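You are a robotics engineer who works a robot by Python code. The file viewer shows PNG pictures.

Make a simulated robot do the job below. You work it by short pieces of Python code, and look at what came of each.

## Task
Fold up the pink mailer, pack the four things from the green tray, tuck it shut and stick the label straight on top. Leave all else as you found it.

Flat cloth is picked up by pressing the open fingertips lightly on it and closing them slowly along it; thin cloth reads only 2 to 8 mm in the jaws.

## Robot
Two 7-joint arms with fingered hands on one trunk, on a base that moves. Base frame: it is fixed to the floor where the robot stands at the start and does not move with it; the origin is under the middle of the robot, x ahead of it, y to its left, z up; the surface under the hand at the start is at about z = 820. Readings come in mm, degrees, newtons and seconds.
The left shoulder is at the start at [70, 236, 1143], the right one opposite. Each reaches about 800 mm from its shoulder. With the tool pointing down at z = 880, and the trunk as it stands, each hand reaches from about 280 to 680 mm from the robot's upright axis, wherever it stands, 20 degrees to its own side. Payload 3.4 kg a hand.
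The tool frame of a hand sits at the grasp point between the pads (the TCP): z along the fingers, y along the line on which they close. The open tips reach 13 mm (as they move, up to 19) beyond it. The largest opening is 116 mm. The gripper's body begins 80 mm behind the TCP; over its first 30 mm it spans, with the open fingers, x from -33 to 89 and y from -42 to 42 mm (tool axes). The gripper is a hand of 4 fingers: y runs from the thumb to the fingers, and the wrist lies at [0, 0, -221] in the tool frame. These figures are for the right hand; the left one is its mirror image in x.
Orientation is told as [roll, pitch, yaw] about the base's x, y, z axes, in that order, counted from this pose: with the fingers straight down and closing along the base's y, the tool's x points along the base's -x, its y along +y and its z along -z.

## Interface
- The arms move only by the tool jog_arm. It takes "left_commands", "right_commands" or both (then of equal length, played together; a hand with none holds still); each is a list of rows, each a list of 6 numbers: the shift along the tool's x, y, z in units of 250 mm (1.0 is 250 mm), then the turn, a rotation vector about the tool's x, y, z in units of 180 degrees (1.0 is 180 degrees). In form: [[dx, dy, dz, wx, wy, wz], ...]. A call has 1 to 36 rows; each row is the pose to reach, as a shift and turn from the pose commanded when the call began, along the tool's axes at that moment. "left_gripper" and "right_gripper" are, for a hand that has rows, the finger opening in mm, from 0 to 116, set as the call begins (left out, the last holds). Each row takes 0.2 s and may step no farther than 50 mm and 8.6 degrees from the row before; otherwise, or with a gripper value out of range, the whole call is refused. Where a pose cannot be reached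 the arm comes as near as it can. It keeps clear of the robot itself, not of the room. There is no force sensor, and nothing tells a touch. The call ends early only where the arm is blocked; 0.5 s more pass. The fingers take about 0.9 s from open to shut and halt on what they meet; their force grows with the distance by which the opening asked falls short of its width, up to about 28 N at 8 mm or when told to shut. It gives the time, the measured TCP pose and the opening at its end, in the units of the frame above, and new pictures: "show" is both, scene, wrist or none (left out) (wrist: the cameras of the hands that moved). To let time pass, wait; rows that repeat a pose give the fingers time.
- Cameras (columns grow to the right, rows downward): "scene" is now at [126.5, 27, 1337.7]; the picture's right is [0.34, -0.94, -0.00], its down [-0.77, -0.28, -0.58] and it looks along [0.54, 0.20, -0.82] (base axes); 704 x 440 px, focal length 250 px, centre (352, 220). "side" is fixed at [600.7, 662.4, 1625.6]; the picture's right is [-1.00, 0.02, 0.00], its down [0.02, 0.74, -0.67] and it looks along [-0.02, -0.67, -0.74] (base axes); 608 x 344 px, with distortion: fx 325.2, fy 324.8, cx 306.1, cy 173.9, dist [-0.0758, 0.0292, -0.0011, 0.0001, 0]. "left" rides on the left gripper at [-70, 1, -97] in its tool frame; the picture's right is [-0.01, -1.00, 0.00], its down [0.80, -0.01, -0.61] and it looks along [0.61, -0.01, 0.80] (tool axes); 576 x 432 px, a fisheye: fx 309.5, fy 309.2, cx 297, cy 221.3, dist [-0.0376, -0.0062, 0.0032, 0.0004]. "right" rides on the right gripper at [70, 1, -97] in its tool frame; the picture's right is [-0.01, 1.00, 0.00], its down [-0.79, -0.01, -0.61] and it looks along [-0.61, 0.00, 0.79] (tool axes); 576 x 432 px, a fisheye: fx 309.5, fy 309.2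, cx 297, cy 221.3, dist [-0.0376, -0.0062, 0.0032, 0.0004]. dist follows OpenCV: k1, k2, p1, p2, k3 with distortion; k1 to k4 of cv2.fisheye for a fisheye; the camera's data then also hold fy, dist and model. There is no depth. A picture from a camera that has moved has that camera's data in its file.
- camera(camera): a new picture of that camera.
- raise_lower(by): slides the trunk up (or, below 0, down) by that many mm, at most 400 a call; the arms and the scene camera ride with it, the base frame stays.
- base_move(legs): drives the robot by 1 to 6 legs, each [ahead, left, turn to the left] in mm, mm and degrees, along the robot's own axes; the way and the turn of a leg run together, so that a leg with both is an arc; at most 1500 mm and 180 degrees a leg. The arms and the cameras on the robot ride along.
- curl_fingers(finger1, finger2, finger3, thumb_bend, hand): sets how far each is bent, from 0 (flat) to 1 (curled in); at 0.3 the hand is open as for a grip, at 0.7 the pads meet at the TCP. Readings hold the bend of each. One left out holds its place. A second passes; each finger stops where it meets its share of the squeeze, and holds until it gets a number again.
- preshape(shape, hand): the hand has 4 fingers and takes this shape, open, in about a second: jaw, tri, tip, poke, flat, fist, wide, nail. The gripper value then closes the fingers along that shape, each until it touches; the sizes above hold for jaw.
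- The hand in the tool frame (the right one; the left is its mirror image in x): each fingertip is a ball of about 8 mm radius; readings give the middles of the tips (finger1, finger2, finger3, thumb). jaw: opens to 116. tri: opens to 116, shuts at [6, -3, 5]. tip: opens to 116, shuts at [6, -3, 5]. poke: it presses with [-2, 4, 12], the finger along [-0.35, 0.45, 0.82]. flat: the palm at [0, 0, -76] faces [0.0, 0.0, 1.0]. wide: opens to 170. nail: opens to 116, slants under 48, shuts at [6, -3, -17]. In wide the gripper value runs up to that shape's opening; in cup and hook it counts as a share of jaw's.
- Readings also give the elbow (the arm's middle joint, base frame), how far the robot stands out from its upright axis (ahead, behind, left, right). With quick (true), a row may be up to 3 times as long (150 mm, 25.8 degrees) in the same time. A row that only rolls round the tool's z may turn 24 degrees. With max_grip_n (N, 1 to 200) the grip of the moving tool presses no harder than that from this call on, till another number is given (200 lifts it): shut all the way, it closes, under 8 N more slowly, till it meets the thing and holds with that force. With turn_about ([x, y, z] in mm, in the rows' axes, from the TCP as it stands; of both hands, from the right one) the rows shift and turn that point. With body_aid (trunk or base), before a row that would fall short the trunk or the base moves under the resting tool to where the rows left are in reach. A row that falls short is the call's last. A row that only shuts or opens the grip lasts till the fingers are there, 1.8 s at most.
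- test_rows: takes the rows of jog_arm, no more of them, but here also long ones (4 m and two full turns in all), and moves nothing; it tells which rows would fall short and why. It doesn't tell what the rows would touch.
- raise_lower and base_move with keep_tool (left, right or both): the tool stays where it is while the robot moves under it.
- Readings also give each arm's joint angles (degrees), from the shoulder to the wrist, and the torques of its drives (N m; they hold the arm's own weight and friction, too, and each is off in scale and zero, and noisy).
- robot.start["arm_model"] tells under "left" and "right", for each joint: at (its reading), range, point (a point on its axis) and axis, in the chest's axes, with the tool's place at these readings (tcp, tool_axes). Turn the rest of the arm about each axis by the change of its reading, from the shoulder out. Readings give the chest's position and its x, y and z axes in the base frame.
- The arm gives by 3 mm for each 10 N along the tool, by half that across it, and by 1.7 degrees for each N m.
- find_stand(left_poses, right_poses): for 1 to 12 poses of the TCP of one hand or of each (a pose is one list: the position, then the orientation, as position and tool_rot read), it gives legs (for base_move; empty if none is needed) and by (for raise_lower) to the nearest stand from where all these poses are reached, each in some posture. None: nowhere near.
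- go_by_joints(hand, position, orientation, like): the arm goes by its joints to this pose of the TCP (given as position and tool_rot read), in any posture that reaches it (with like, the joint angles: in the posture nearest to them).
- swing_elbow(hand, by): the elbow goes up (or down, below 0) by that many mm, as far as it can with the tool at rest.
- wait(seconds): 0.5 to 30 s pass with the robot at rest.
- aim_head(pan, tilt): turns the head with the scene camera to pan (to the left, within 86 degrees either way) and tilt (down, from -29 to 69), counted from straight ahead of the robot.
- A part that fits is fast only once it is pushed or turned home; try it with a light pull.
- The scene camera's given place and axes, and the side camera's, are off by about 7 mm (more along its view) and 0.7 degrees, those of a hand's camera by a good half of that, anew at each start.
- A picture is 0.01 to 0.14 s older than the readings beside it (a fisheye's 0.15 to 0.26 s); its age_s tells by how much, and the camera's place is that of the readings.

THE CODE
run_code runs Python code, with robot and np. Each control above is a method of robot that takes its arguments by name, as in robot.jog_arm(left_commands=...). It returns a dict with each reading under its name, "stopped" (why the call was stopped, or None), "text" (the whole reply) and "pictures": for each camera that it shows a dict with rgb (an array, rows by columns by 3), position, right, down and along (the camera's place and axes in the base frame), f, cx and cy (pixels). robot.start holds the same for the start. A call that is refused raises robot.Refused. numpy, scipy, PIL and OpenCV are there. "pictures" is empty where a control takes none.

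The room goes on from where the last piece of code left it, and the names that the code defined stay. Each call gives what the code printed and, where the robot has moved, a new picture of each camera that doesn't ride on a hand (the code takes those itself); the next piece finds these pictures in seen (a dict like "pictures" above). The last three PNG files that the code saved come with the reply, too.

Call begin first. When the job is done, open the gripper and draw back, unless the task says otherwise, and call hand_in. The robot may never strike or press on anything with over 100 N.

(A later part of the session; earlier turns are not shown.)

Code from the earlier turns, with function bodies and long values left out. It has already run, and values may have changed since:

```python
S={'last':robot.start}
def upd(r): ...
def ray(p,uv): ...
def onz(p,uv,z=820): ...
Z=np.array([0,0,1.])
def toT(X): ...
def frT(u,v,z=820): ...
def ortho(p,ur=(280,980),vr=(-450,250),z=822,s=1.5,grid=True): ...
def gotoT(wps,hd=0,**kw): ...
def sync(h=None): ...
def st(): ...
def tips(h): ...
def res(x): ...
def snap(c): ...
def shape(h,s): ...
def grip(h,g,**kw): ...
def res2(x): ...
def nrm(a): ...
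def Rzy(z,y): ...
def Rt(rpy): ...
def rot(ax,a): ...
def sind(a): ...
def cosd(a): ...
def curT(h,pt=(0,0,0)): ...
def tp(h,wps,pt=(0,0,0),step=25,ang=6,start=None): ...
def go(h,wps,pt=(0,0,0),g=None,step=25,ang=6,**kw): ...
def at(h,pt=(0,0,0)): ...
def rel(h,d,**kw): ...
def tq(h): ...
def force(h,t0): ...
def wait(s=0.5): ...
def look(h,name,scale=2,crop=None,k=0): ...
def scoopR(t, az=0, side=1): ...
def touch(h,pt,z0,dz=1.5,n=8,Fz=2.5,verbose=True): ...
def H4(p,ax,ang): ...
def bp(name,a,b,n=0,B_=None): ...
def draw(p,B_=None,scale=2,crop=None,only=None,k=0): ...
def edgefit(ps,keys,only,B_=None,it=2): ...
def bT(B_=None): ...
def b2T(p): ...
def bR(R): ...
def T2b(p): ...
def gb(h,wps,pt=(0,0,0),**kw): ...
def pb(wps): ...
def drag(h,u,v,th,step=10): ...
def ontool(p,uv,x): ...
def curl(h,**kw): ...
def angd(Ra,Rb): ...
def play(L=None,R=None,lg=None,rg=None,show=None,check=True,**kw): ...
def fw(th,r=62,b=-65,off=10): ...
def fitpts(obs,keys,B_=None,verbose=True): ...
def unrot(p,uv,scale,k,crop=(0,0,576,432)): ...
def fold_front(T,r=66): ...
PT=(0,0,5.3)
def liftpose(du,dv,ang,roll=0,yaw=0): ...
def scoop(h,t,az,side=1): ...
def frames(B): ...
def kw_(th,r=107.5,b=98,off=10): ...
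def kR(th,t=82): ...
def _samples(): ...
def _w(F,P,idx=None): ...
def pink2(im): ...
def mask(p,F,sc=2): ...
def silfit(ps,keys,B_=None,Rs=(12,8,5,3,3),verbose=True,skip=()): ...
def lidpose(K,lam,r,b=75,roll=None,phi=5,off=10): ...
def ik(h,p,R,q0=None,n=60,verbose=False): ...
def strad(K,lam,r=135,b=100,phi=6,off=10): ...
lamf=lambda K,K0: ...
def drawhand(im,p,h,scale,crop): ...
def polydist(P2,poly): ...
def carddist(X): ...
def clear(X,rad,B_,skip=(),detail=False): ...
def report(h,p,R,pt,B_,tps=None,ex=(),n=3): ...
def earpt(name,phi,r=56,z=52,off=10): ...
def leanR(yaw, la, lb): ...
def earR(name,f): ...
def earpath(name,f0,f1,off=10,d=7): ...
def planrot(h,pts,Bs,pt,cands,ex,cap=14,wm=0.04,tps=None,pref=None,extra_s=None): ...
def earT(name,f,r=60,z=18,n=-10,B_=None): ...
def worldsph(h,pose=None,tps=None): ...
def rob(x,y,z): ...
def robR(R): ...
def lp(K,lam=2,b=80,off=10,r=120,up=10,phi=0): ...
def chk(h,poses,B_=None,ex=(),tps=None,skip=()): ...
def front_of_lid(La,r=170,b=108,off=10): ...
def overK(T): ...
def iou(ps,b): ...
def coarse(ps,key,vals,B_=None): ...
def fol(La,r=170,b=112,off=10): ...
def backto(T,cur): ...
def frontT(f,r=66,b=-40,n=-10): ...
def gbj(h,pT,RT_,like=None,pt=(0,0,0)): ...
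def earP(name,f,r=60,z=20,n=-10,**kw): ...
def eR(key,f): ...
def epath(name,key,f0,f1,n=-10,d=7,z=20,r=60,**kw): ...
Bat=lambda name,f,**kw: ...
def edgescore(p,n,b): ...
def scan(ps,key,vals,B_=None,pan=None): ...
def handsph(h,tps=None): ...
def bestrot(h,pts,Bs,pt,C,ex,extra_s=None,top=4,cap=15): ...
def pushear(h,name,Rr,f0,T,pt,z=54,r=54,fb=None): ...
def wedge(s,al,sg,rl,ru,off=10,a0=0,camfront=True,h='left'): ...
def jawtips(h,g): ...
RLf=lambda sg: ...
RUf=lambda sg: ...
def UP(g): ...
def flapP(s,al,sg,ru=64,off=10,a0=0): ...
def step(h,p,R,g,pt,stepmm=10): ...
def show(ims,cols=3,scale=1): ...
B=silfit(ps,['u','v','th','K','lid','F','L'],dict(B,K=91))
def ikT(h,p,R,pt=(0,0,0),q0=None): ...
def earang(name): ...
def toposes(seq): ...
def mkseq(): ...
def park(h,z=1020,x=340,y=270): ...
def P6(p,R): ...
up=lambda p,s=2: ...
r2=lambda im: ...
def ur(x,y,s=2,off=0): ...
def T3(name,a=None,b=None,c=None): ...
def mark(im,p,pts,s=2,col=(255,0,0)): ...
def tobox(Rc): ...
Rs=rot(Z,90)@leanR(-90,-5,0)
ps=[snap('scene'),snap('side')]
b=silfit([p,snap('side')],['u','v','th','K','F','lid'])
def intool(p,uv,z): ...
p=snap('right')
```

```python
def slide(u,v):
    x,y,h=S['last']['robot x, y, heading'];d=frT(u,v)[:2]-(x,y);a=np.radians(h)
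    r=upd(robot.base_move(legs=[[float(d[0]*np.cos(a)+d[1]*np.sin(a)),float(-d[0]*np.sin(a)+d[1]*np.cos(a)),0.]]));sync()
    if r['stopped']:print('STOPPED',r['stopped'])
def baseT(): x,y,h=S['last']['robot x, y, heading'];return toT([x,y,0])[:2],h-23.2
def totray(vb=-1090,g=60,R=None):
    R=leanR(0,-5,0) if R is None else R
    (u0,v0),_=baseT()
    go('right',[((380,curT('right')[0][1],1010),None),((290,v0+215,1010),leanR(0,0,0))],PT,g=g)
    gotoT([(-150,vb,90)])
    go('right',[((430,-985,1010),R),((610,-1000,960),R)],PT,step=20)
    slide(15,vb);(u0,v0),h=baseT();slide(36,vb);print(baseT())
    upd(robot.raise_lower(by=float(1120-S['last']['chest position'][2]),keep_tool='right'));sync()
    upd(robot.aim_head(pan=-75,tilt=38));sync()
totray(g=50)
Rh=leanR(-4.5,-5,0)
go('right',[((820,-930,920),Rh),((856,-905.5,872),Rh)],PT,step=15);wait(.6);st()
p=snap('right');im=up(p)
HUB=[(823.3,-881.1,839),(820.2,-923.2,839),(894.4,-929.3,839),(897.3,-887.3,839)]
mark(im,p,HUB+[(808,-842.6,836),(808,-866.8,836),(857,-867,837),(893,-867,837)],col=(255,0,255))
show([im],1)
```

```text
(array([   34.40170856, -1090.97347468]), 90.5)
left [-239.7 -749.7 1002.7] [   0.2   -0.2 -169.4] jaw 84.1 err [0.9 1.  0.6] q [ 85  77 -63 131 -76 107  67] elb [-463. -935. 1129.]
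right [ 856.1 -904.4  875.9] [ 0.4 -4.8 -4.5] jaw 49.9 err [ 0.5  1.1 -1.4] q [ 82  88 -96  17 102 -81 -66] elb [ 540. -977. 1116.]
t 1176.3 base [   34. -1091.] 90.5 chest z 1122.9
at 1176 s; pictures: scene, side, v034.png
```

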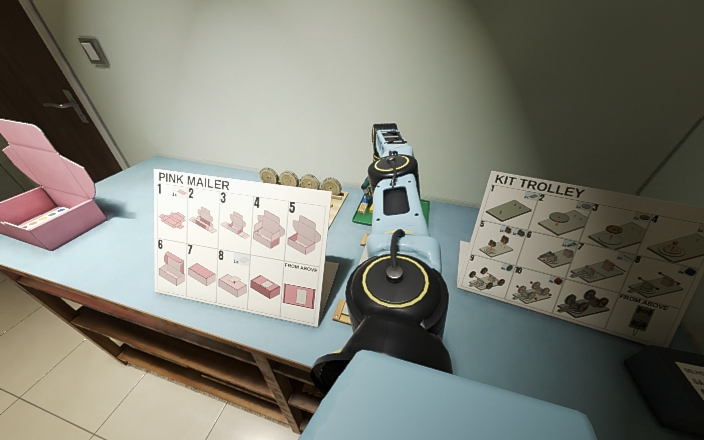

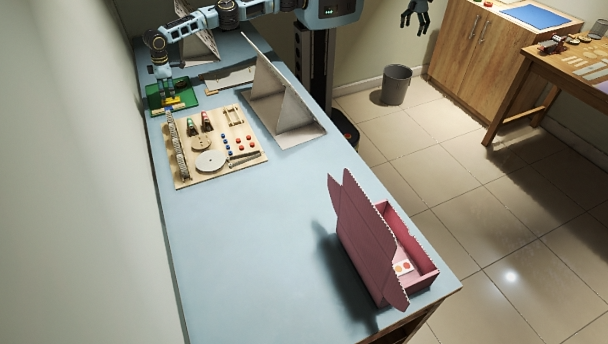

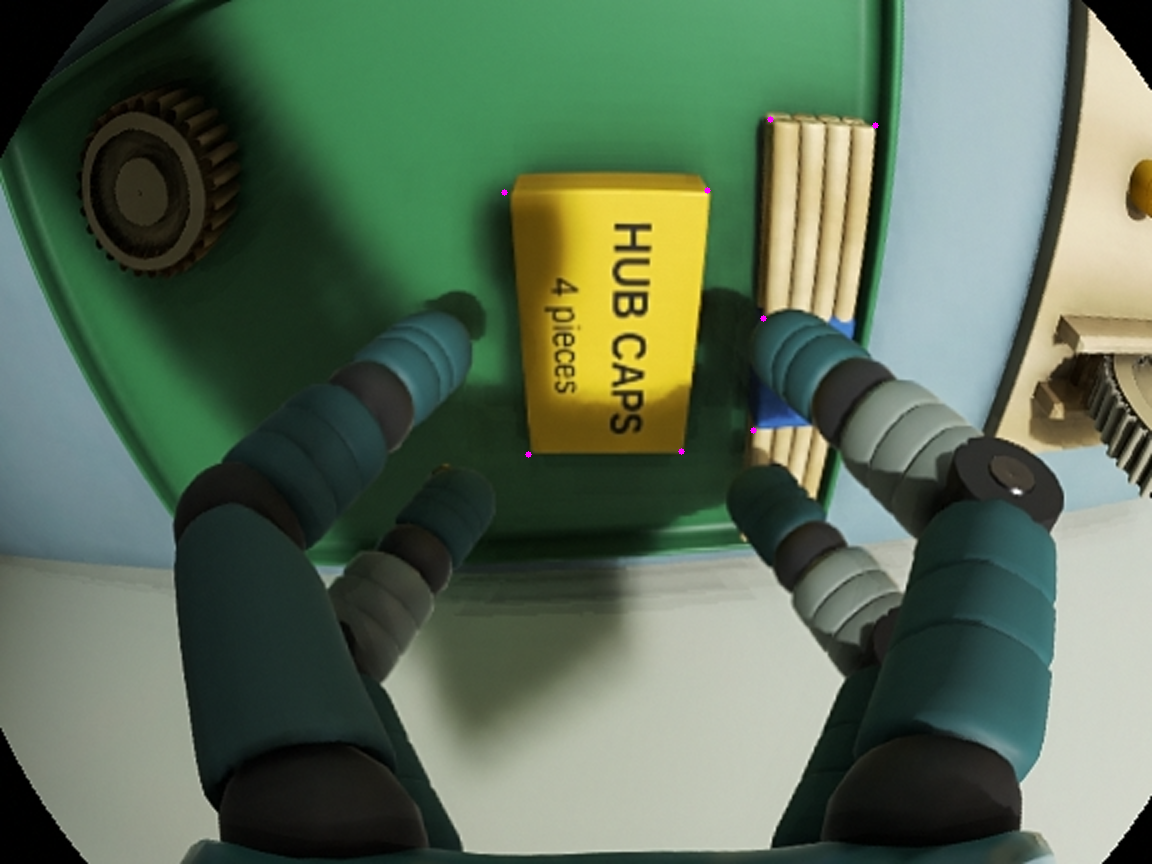

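```python
upd(robot.base_move(legs=[[50.,0.,0.]],keep_tool='right'));sync();print(baseT())
grip('right',80)
UL=UP(80)
go('right',[((858,-875.3,860),Rh)],UL,step=10);print(tips('right').round(1))
t0=tq('right')
for z in (848,844,841.5):
    go('right',[((858,-875.3,z),Rh)],UL,step=10);print(z,force('right',t0),tips('right')[:2].round(1).tolist())
go('right',[((856.5,-892,840.5),Rh)],UL,step=5);print(force('right',t0))
go('right',[((856.5,-887,845),Rh),((850,-900,875),Rh)],UL,step=10);wait(.6)
p=snap('right');show([up(p,1.5),ortho(p,(790,930),(-980,-830),839,4.6)],2)
```

```text
(array([   35.00694562, -1041.07704506]), 90.8)
[[ 841.5 -873.3  857.9]
 [ 879.8 -876.2  861.1]
 [ 871.3 -971.4  860.7]
 [ 833.9 -968.3  857.3]]
848 [-1.5 -0.5  1.7] [[839.1, -874.5, 846.8], [877.4, -877.3, 850.0]]
844 [-1.9 -0.4  2. ] [[838.9, -875.0, 842.6], [877.1, -877.9, 845.7]]
841.5 [-1.6 -0.3  0.4] [[839.8, -873.8, 838.7], [878.1, -876.7, 841.9]]
[-1.3 -0.3  1.1]
at 1186 s; pictures: scene, side, v035.png
```

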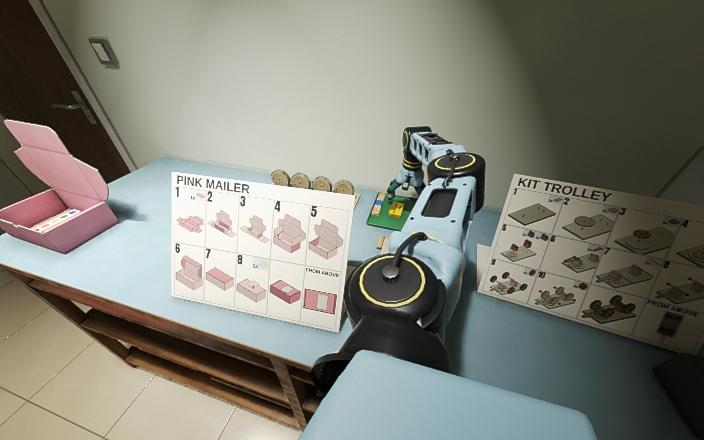

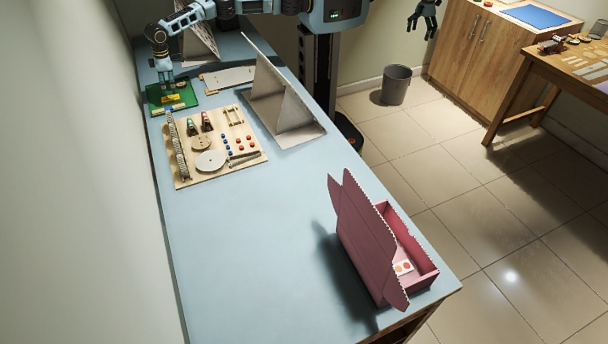

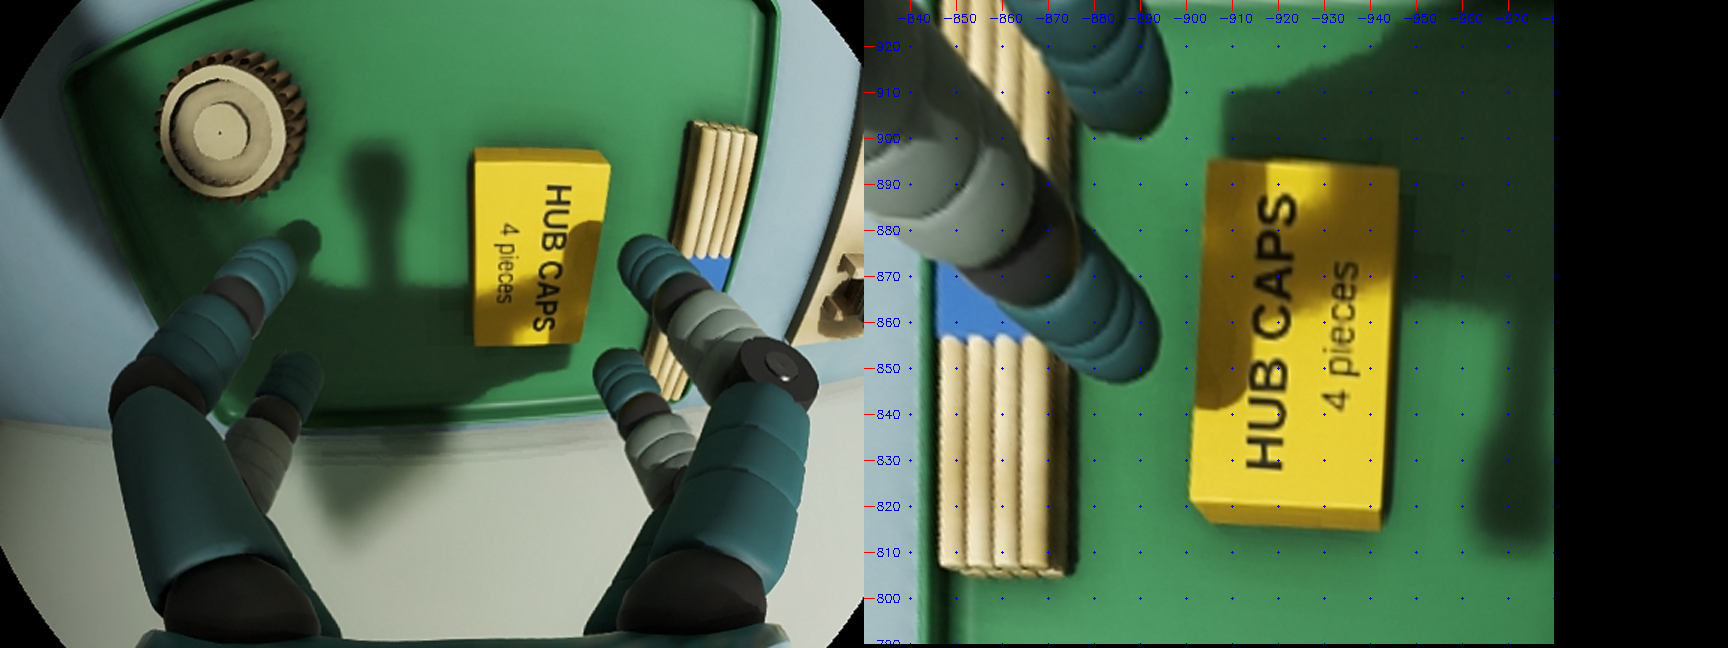

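```python
Rh=leanR(-3,-4,0)
go('right',[((857,-923,858),Rh)],PT,g=54,step=10)
t0=touch('right',PT,839,dz=1.2,n=7,Fz=1.8);print(tips('right').round(1))
zc=at('right',PT)[2];p,_=curT('right',PT);go('right',[((p[0],p[1],zc+0.3),None)],PT)
grip('right',0,max_grip_n=12);print(S['last']['right_gripper_width'],tips('right').round(1))
go('right',[((855,-925,855),None),((835,-950,890),None)],PT,step=10);wait(.5)
p=snap('right');print(S['last']['right_gripper_width']);show([up(p,1.4)],1)
```

```text
right 837.8 [ 857.6 -922.6  836.2] [-0.4 -0.  -0.9]
right 836.6 [ 857.  -924.9  835. ] [ 0.1  1.2 -0.7]
right 835.4 [ 858.1 -922.3  834.9] [-0.1  0.7 -0.5]
right 834.2 [ 856.3 -922.8  834. ] [0.7 0.8 1.7]
right 833.0 [ 856.2 -922.8  833.9] [0.5 0.6 0.9]
right 831.8 [ 855.6 -923.   834.4] [0.5 0.8 5.5]
[[ 838.2 -887.4  834.2]
 [ 875.7 -888.8  837. ]
 [ 872.5 -959.1  835.3]
 [ 835.2 -956.3  833.5]]
37.0 [[ 838.7 -896.   835. ]
 [ 876.6 -897.6  836.8]
 [ 874.2 -949.7  836.4]
 [ 835.9 -946.6  834.7]]
37.0
at 1196 s; pictures: scene, side, v036.png
```

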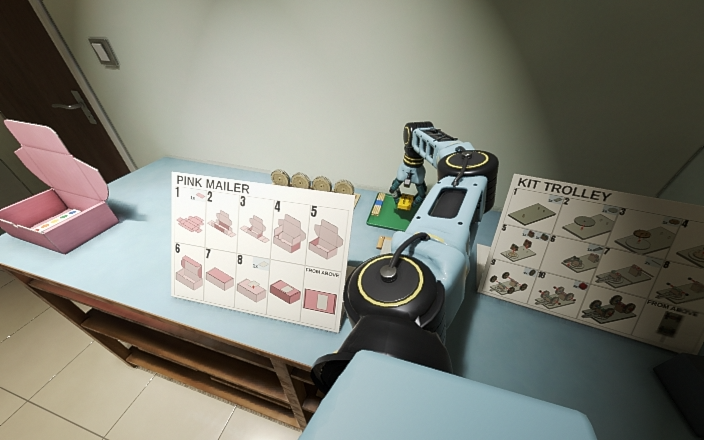

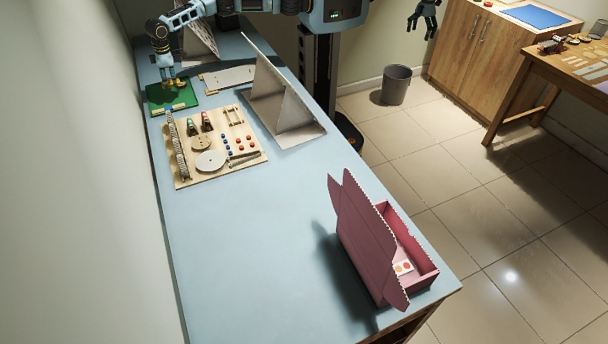

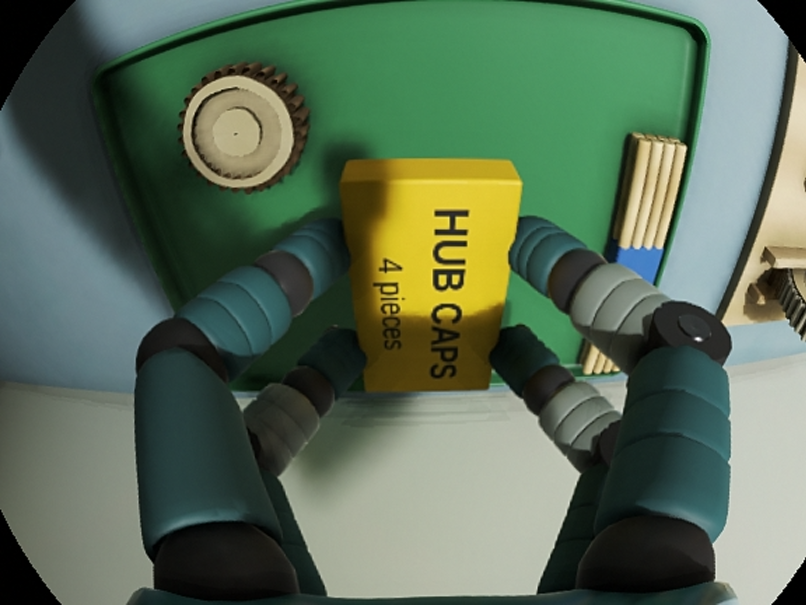

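```python
def tobox(Rc,vb=-200):
    p,R=curT('right',PT)
    go('right',[((min(p[0],800),-1000,940),None)],PT,step=15)
    upd(robot.raise_lower(by=float(1175-S['last']['chest position'][2])));sync()
    (u0,v0),_=baseT();slide(-150,v0)
    go('right',[((430,-985,1010),Rc),((290,v0+215,1010),Rc)],PT,step=20,ang=5)
    gotoT([(-150,vb,90)])
    upd(robot.aim_head(pan=-55,tilt=48));sync()
def overbox(a,b_,Rc):
    gb('right',[((-60,b_,125),Rc),((min(a,10),b_,110),Rc)],PT);wait(.6)
    p=snap('right');b=silfit([p,snap('side')],['u','v','th','K','F','lid']);B.update(u=b['u'],v=b['v'],th=b['th']);return p
def putdown(a,b_,Rc,g):
    print(report('right',b2T((a,b_,12)),bR(Rc),np.array(PT),B,jawtips('right',g),n=5))
    gb('right',[((min(a,15),b_,95),Rc),((a,b_,50),Rc),((a,b_,20),Rc)],PT,step=12)
    t0=touch('right',PT,837,dz=1.2,n=7,Fz=1.5)
    grip('right',g);gb('right',[((a*.9,b_*.9,60),None),((-10,0,125),leanR(0,-3,0))],PT,step=15);grip('right',100);wait(.5)
    return snap('right')
Rc=leanR(0,-4,0)
tobox(Rc);p=overbox(28,-46,Rc);print(S['last']['right_gripper_width'])
p=putdown(28,-46,Rc,47);show([draw(p,B,1.6)],1)
```

```text
Traceback (most recent call last):
  File "code155", line 19, in <module>
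    tobox(Rc);p=overbox(28,-46,Rc);print(S['last']['right_gripper_width'])
    ~~~~~^^^^
  File "code155", line 6, in tobox
    go('right',[((430,-985,1010),Rc),((290,v0+215,1010),Rc)],PT,step=20,ang=5)
    ~~^^^^^^^^^^^^^^^^^^^^^^^^^^^^^^^^^^^^^^^^^^^^^^^^^^^^^^^^^^^^^^^^^^^^^^^^
  File "code21", line 21, in go
    return play(L=ps,lg=g,**kw) if h=='left' else play(R=ps,rg=g,**kw)
                                                  ~~~~^^^^^^^^^^^^^^^^
  File "code35", line 18, in play
    if 'every row is in reach' not in t: raise Short('chunk %d/%d: '%(i,n)+' | '.join(l for l in t['text'].split('\n') if 'fingertips at' not in l))
                                         ^^^^^^^^^^^^^^^^^^^^^^^^^^^^^^^^^^^^^^^^^^^^^^^^^^^^^^^^^^^^^^^^^^^^^^^^^^^^^^^^^^^^^^^^^^^^^^^^^^^^^^^^^^^
Short: chunk 0/21: right hand would fall short: row 8, 9, 10, 11, 12, 13, 14, 15, 16 (row 8: joint 2, 6 at its end (1 is at the shoulder); short by 14.0 mm and 0.0 degrees; another posture of the arm reaches the last pose; with body_aid the robot looks for a place from which the rows are in reach)
at 1201 s; pictures: scene, side
```

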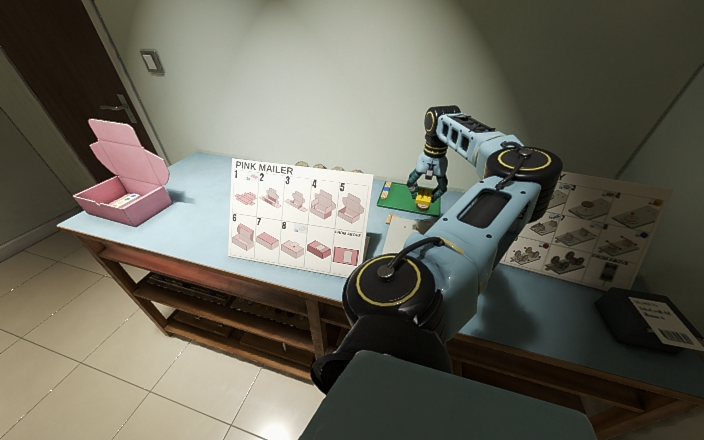

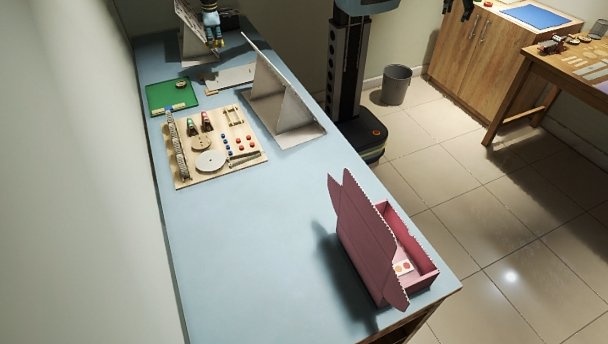

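```python
def tobox2(Rc,vb=-200):
    (u0,v0),_=baseT()
    if v0>-1100: upd(robot.base_move(legs=[[float(-1120-v0),0.,0.]],keep_tool='right'));sync()
    (u0,v0),_=baseT()
    go('right',[((430,-985,1010),Rc),((290,v0+215,1010),Rc)],PT,step=20,ang=5)
    gotoT([(-150,vb,90)])
    upd(robot.aim_head(pan=-55,tilt=48));sync()
def tobox(Rc,vb=-200):
    p,R=curT('right',PT)
    go('right',[((min(p[0],800),-1000,940),None)],PT,step=15)
    upd(robot.raise_lower(by=float(1175-S['last']['chest position'][2])));sync()
    (u0,v0),_=baseT();slide(-150,v0);tobox2(Rc,vb)
tobox2(Rc);p=overbox(28,-46,Rc);print(S['last']['right_gripper_width'])
p=putdown(28,-46,Rc,47);show([draw(p,B,1.6)],1)
```

```text
u=453.3(0.4) v=74.8(0.3) th=-2.0(0.1) K=90.0(0.5) F=87.3(0.6) lid=-2.5(0.7) n [80, 319]
37.3
base/t0:1 table/t0:3 R2/p3:7 KR/p3:7 R/p3:13
right 835.8 [481.2  28.8 836.2] [-0.4 -0.5 -0.3]
right 834.6 [479.8  29.  834.2] [-1.2 -0.1  1.9]
at 1227 s; pictures: scene, side, v037.png
```

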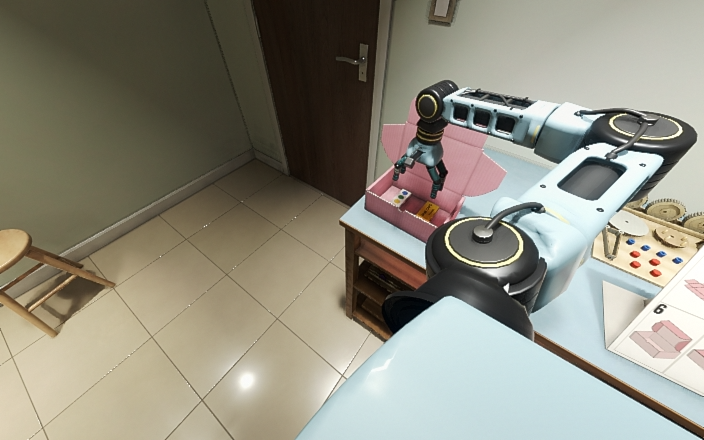

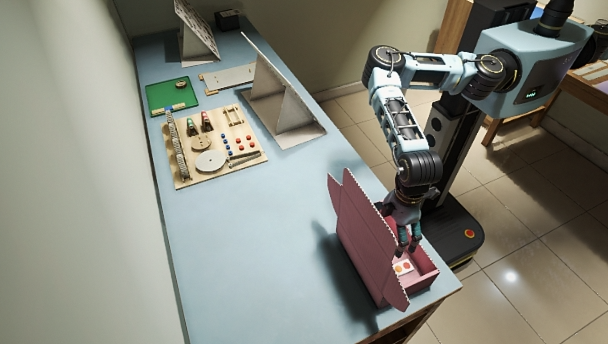

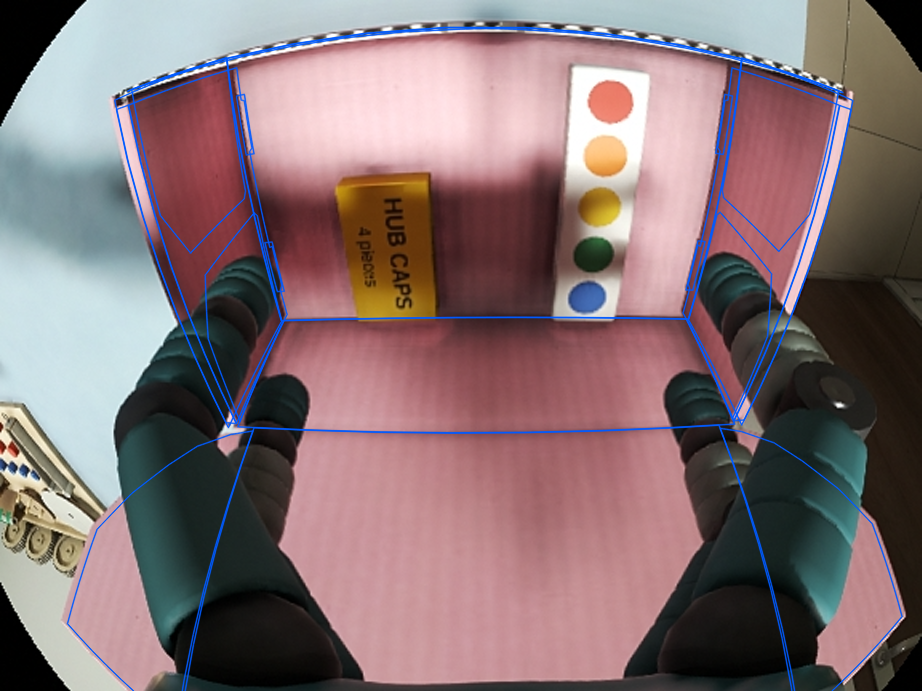

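```python
totray(vb=-1110,g=56)
Rh=leanR(0,0,0)
go('right',[((797,-1016,875),Rh)],PT,step=15);wait(.6);st()
p=snap('right');im=up(p)
mark(im,p,[(797.7,-1016,839.5)],col=(255,0,255))
show([up(p,1.5),ortho(p,(740,860),(-1080,-950),839.5,5.4)],2)
```

```text
(array([   38.70805113, -1111.64121315]), 90.39999999999999)
left [-235.9 -772.9  996.8] [   0.2   -0.3 -169.5] jaw 84.1 err [1.4 0.7 0.7] q [ 86  77 -65 132 -76 106  67] elb [-460. -959. 1127.]
right [  795.5 -1016.7   880.1] [-0.2 -0.1  0.1] jaw 55.8 err [-1.5 -0.7 -0.2] q [ 83 120 -93  62  97 -83 -58] elb [  524. -1152.  1133.]
t 1247.3 base [   39. -1112.] 90.4 chest z 1121.0
at 1247 s; pictures: scene, side, v038.png
```

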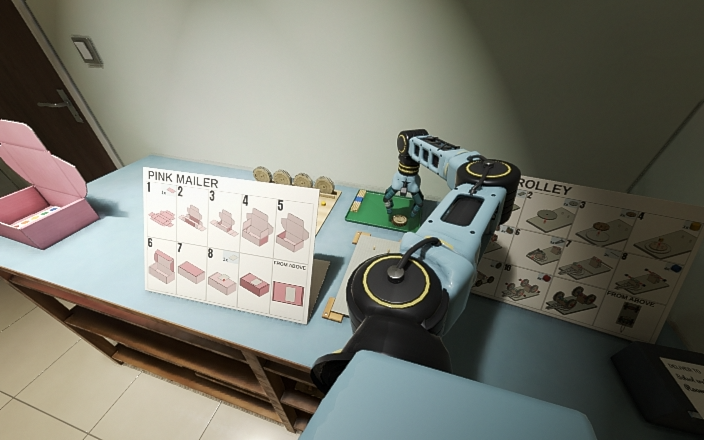

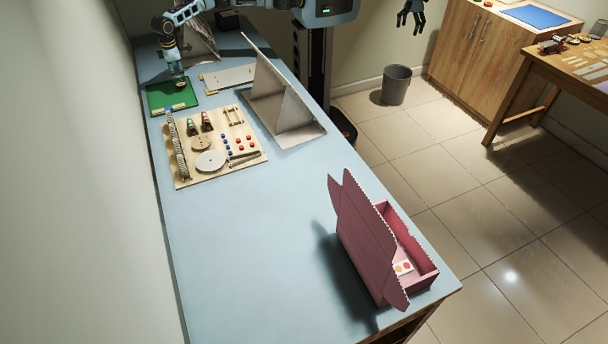

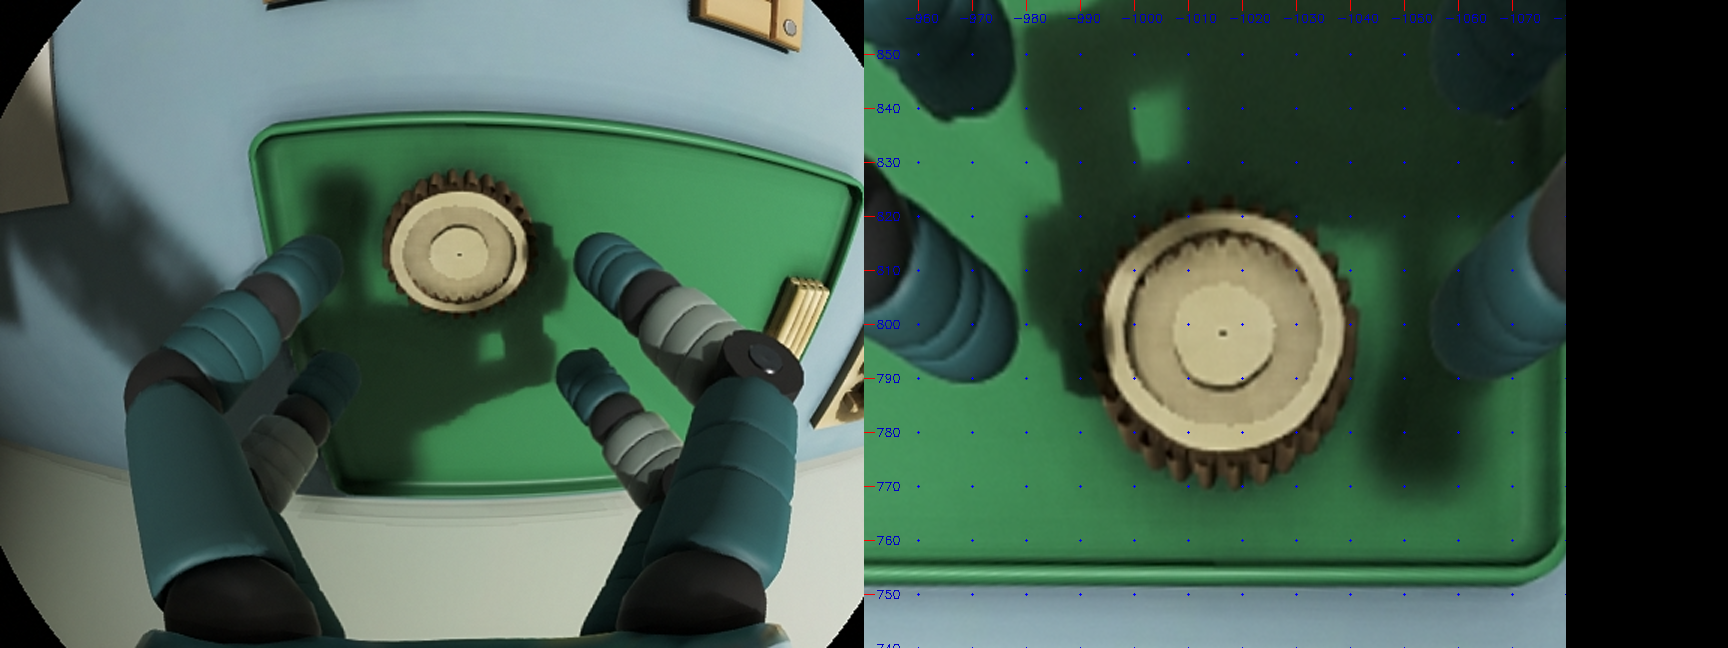

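```python
go('right',[((798,-1016.3,850),Rh)],PT,step=10)
t0=touch('right',PT,838,dz=1.2,n=6,Fz=1.8);print(tips('right').round(1))
zc=at('right',PT)[2];p,_=curT('right',PT);go('right',[((p[0],p[1],zc+0.3),None)],PT)
grip('right',0,max_grip_n=10);print(S['last']['right_gripper_width'],tips('right').round(1))
go('right',[((798,-1016,855),None),((795,-1010,885),None)],PT,step=10);wait(1)
p=snap('right');print(S['last']['right_gripper_width'],S['last']['right_fingertips']);show([up(p,1.4)],1)
```

```text
right 836.8 [  798.2 -1016.2   838.2] [ 0.2 -0.3 -0.2]
right 835.6 [  798.1 -1017.3   835. ] [-0.3  0.7 -1. ]
right 834.4 [  799.3 -1015.8   834.7] [-0.8 -0.5  0.9]
right 833.2 [  797.9 -1016.9   832.9] [-0.4 -0.2  0.4]
right 832.0 [  798.3 -1015.6   831.9] [-0.6 -0.   0.3]
right 830.8 [  798.1 -1016.    831.7] [-0.4 -0.2  5.2]
[[  778.9  -980.5   833. ]
 [  817.9  -980.1   832.7]
 [  817.1 -1051.5   832.1]
 [  778.2 -1052.1   833.1]]
39.0 [[  778.8  -986.3   833.8]
 [  816.7  -988.9   834.7]
 [  816.7 -1045.    834.4]
 [  778.  -1044.5   834.3]]
35.2 [[18.7, 27.6, 5.3], [-19.4, 24.0, 4.8], [-18.5, -22.0, 3.6], [18.9, -24.8, 4.1]]
at 1257 s; pictures: scene, side, v039.png
```

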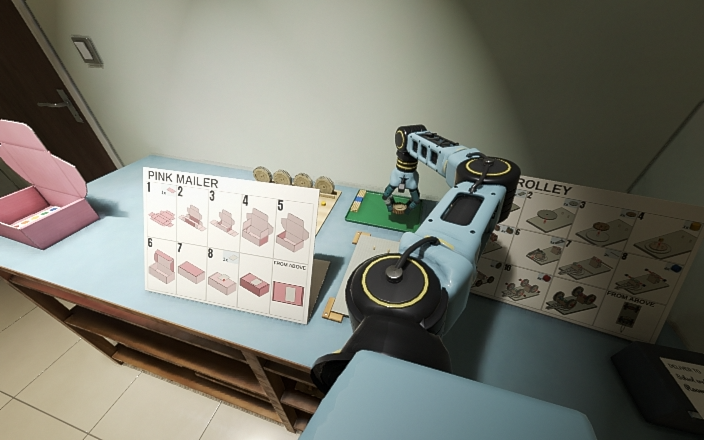

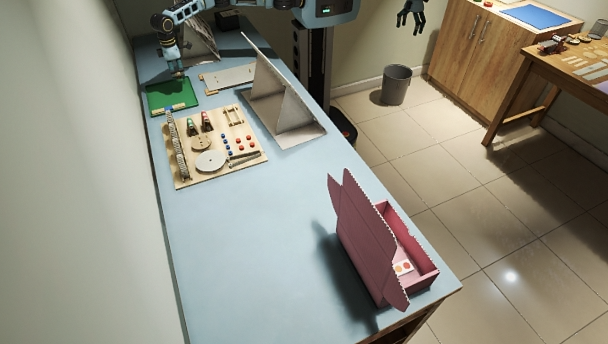

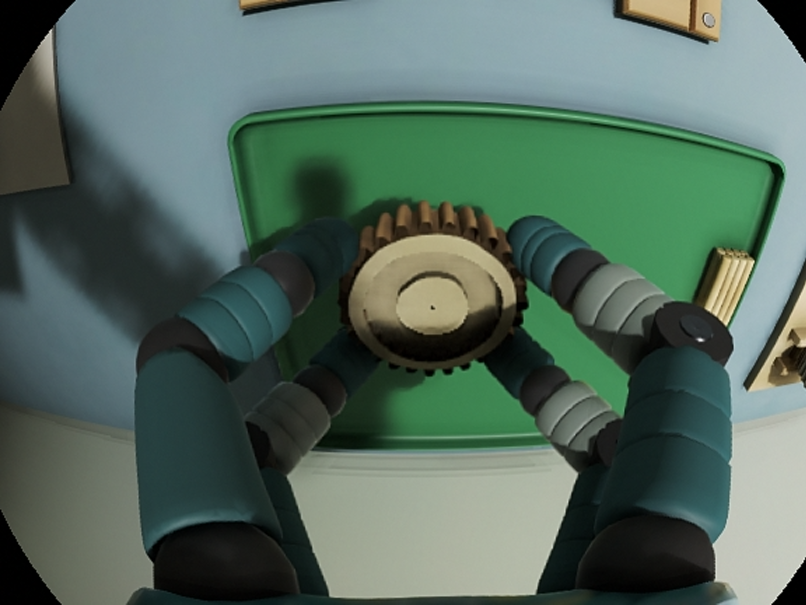

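```python
f0=np.array(S['last']['right_fingertips']);wait(2);f1=np.array(S['last']['right_fingertips']);print((f1-f0).round(1))
assert abs(f1-f0).max()<2
Rc=leanR(0,0,0)
tobox(Rc);p=overbox(-36,-46,Rc);print(S['last']['right_gripper_width'],S['last']['right_fingertips'])
print(report('right',b2T((-36,-46,11)),bR(Rc),np.array(PT),B,jawtips('right',48),n=6))
print(T2b(toT(onz(p,(0,0),838))))
show([draw(p,B,1.6)],1)
```

```text
[[0. 0. 0.]
 [0. 0. 0.]
 [0. 0. 0.]
 [0. 0. 0.]]
u=452.1(0.2) v=74.9(0.4) th=-1.8(0.1) K=88.9(0.5) F=87.8(0.4) lid=-1.2(0.7) n [204, 325]
35.3 [[18.7, 27.6, 5.3], [-19.4, 24.0, 4.8], [-18.5, -22.0, 3.6], [18.3, -24.3, 3.9]]
base/t0:1 table/t0:4 R2/p2:6 FR/p3:9 F/p0:9 R/p2:12
[-198.10686568 -301.66526333   16.7       ]
at 1278 s; pictures: scene, side, v040.png
```

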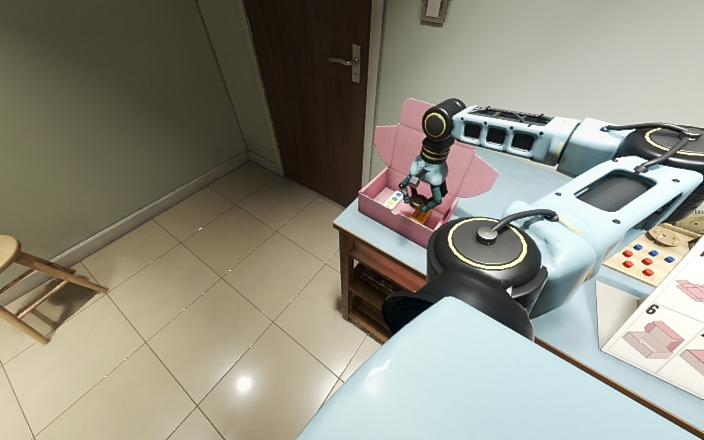

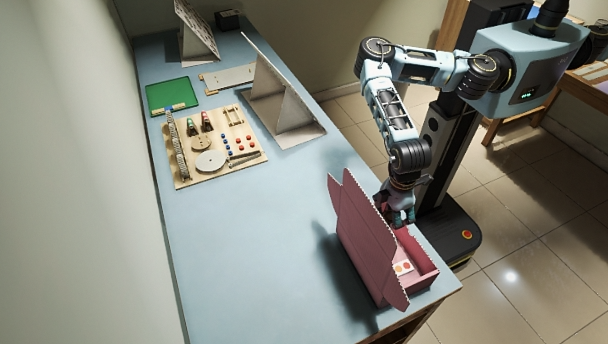

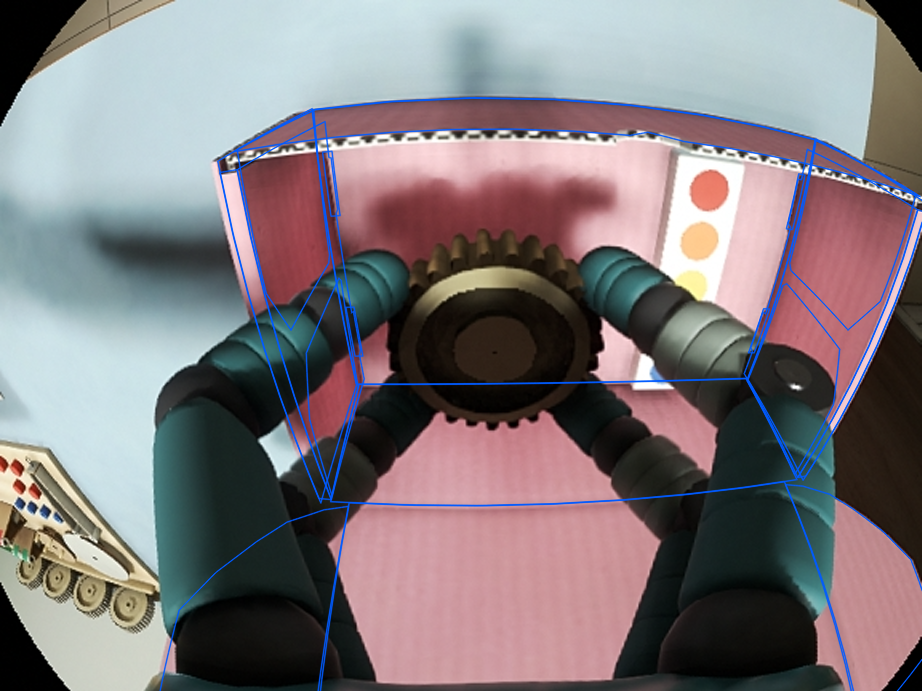

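```python
p=putdown(-37,-46,Rc,48);im1=draw(p,B,1.5)
totray(vb=-1110,g=80)
upd(robot.base_move(legs=[[90.,0.,0.]],keep_tool='right'));sync();print(baseT())
go('right',[((800,-900,920),leanR(0,-8,0)),((850,-880,875),leanR(0,-8,0))],PT,step=15);wait(.6);st()
p=snap('right')
show([im1,up(p,1.5),ortho(p,(790,960),(-900,-790),835,4)],3)
```

```text
base/t0:2 table/t0:5 R2/p2:7 F/p0:8 FR/p3:9
right 835.8 [415.7  30.6 835.9] [-0.2  1.4 -1.8]
right 834.6 [414.5  29.4 834.3] [-0.5  1.  -1.1]
right 833.4 [415.2  29.4 832.8] [-0.1 -0.2  0.5]
right 832.2 [415.8  30.1 831.9] [ 0.   0.4 -1.1]
right 831.0 [415.9  29.8 831.5] [-0.4  1.  -0.2]
right 829.8 [414.4  30.5 830.6] [2.  1.4 2.5]
(array([   35.8980883 , -1111.85123432]), 88.6)
(array([   35.8084417 , -1019.66098557]), 88.6)
left [-223.5 -673.4  995.9] [   0.3   -0.2 -171.3] jaw 84.1 err [0.7 0.2 0.5] q [ 85  77 -65 132 -77 106  66] elb [-458. -850. 1124.]
right [ 850.3 -881.1  880.5] [ 0.1 -7.9 -0.2] jaw 79.8 err [ 1.  -1.1  0.3] q [ 84 107 -93  50  93 -78 -58] elb [  544. -1014.  1125.]
t 1316.2 base [   36. -1020.] 88.6 chest z 1122.3
at 1316 s; pictures: scene, side
```

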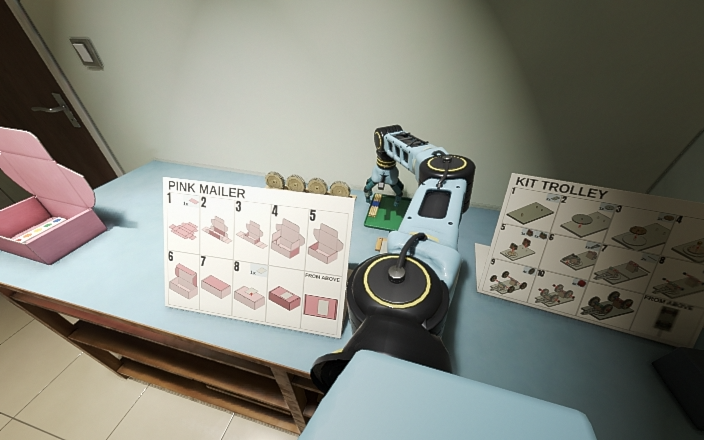

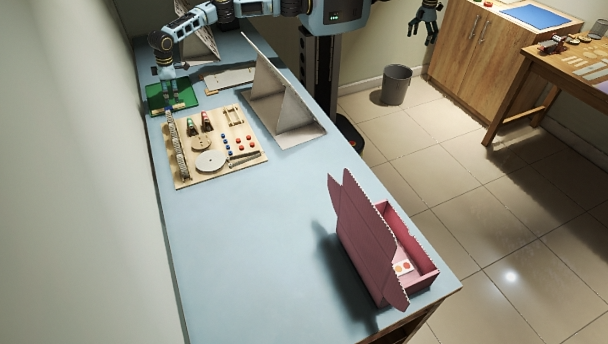

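View /workdir/runs/start0/v041.png

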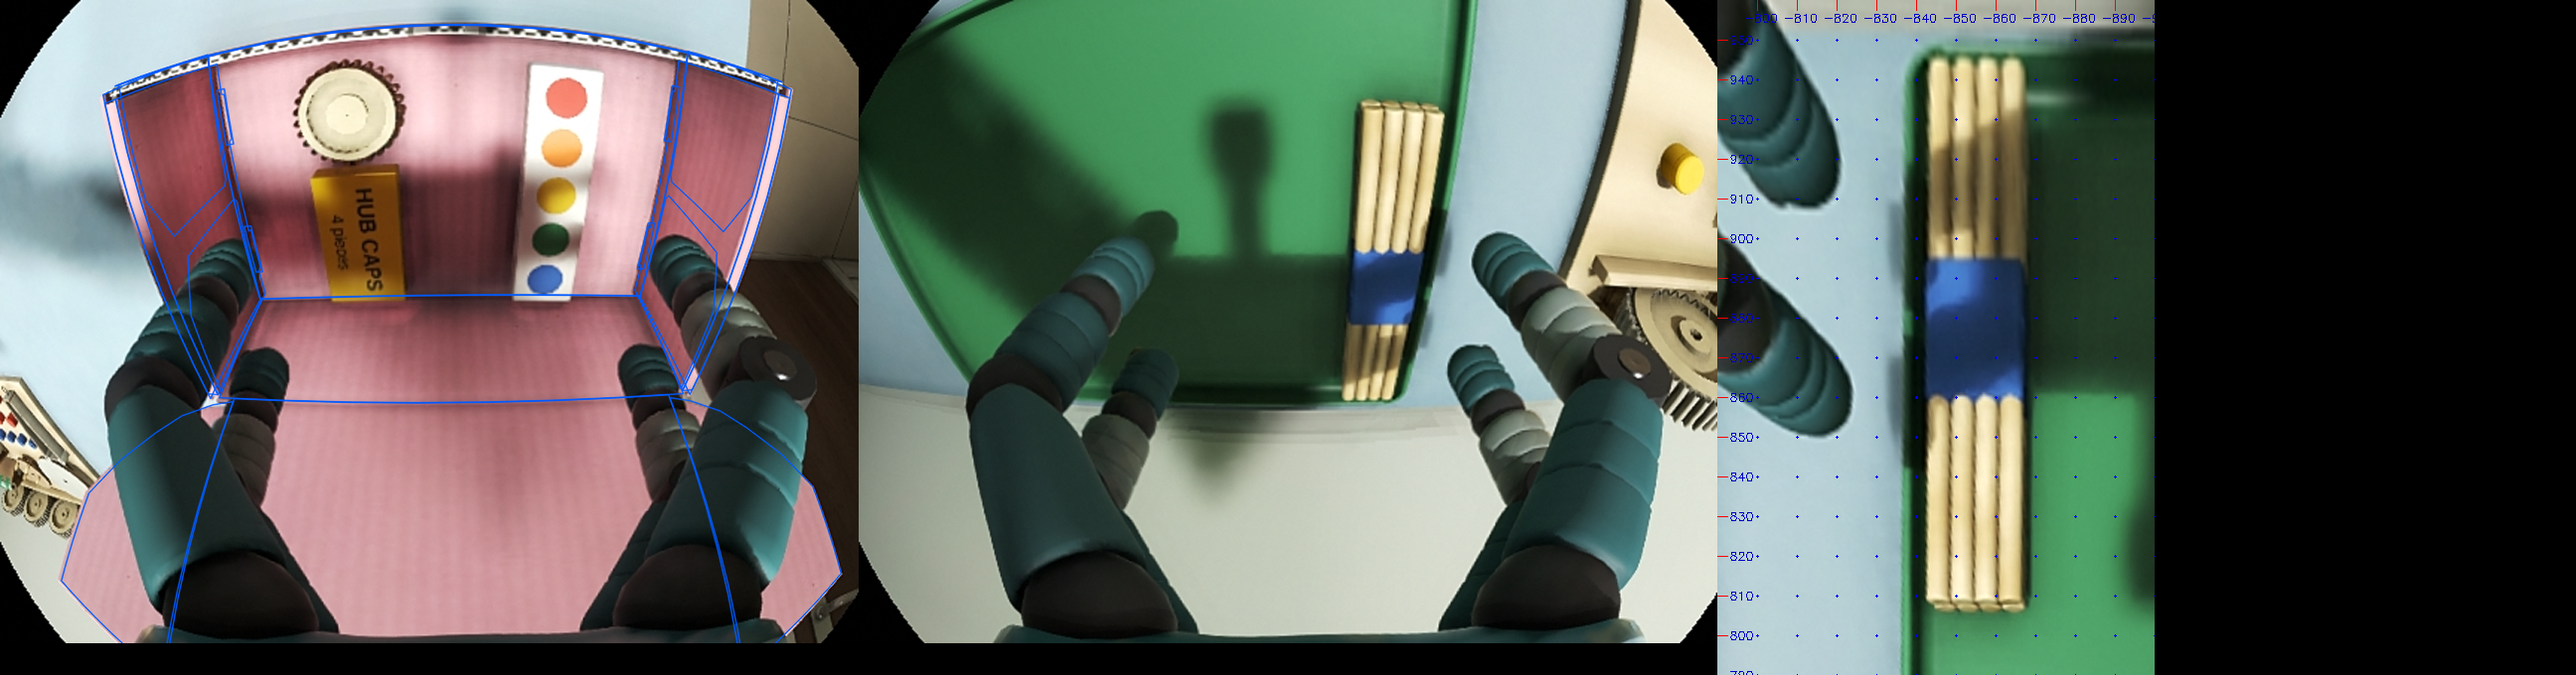

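```python
Rh=leanR(0,-3.5,0)
go('right',[((856,-837.5,858),Rh)],UL,step=10);st()
t0=touch('right',UL,848,dz=1.0,n=10,Fz=1.8);print(tips('right').round(1))
wait(.5);p=snap('right');show([up(p,2)],1)
```

```text
left [-223.6 -673.6  995.8] [   0.3   -0.2 -171.3] jaw 84.1 err [0.5 0.1 0.4] q [ 85  77 -65 132 -77 106  66] elb [-458. -850. 1124.]
right [ 855.7 -886.7  863. ] [-0.1 -3.5 -0.2] jaw 79.8 err [ 0.  -1.2 -0.3] q [  85   98 -101   32  102  -79  -68] elb [ 553. -976. 1119.]
t 1317.3 base [   36. -1020.] 88.6 chest z 1122.3
right 847.0 [ 855.6 -836.6  847.8] [-1.7 -1.   3.6]
[[ 836.6 -836.4  846.6]
 [ 875.  -837.   848.8]
 [ 874.3 -932.7  849.9]
 [ 837.1 -932.1  847.7]]
at 1320 s; pictures: scene, side, v042.png
```

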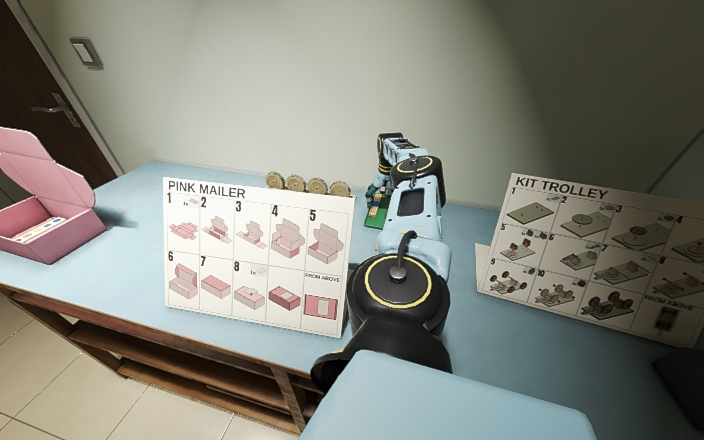

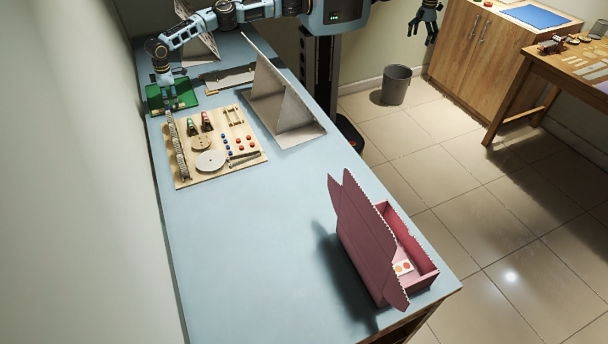

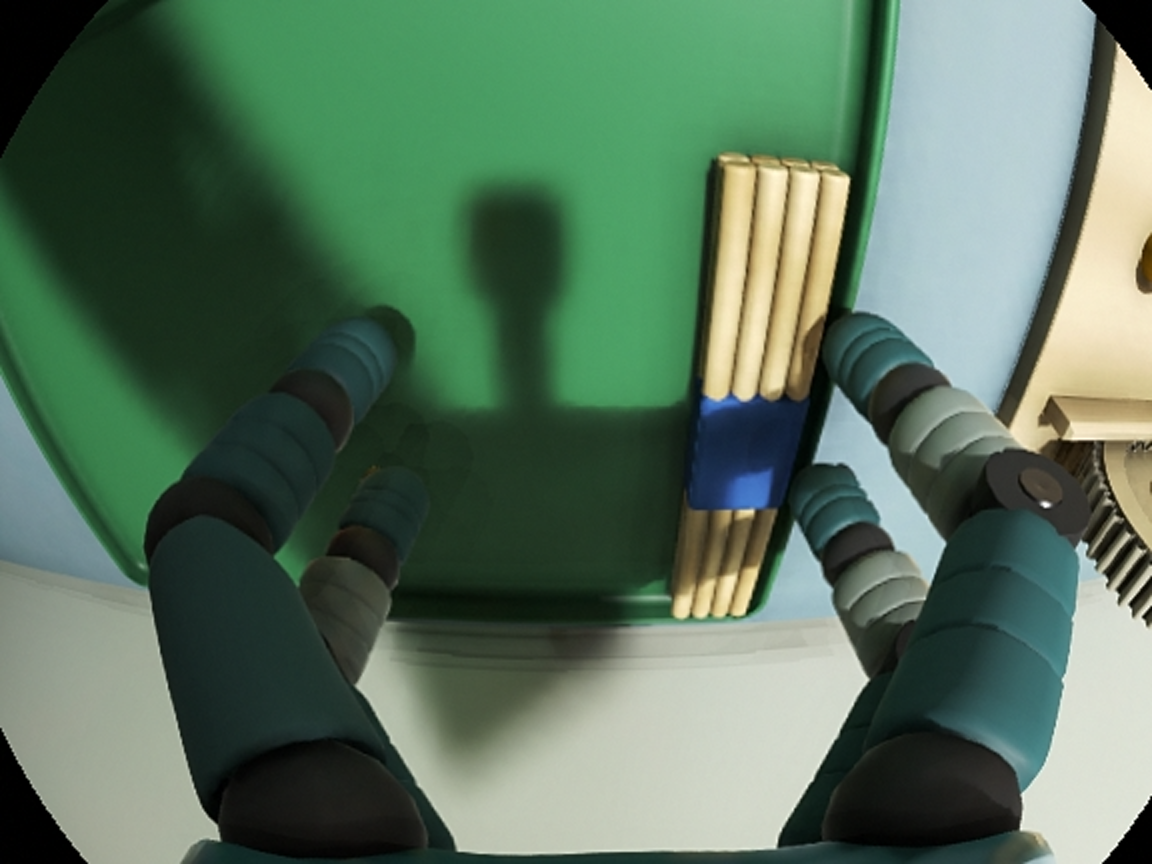

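```python
t0=tq('right')
for z in np.arange(846,836.9,-1):
    go('right',[((856,-837.5,z),None)],UL);F=force('right',t0);print(z,at('right',UL).round(1),F,S['last']['right_fingertips'][:2])
    if F[2]>4.5:break
wait(.5);p=snap('right');show([up(p,1.6)],1)
```

```text
846.0 [ 855.8 -836.7  845.3] [-1.2  0.7  0.8] [[19.0, 48.1, 5.4], [-19.5, 47.7, 5.5]]
845.0 [ 854.2 -837.4  844.7] [-1.3  0.4  2.7] [[19.0, 48.1, 5.4], [-19.5, 47.7, 5.5]]
844.0 [ 854.7 -837.5  842.1] [-0.1  0.3 -0.3] [[19.0, 48.1, 5.4], [-19.5, 47.7, 5.5]]
843.0 [ 854.7 -837.8  844. ] [-1.9  0.2  4.9] [[19.0, 48.1, 5.4], [-19.5, 47.7, 5.5]]
at 1323 s; pictures: scene, side, v043.png
```

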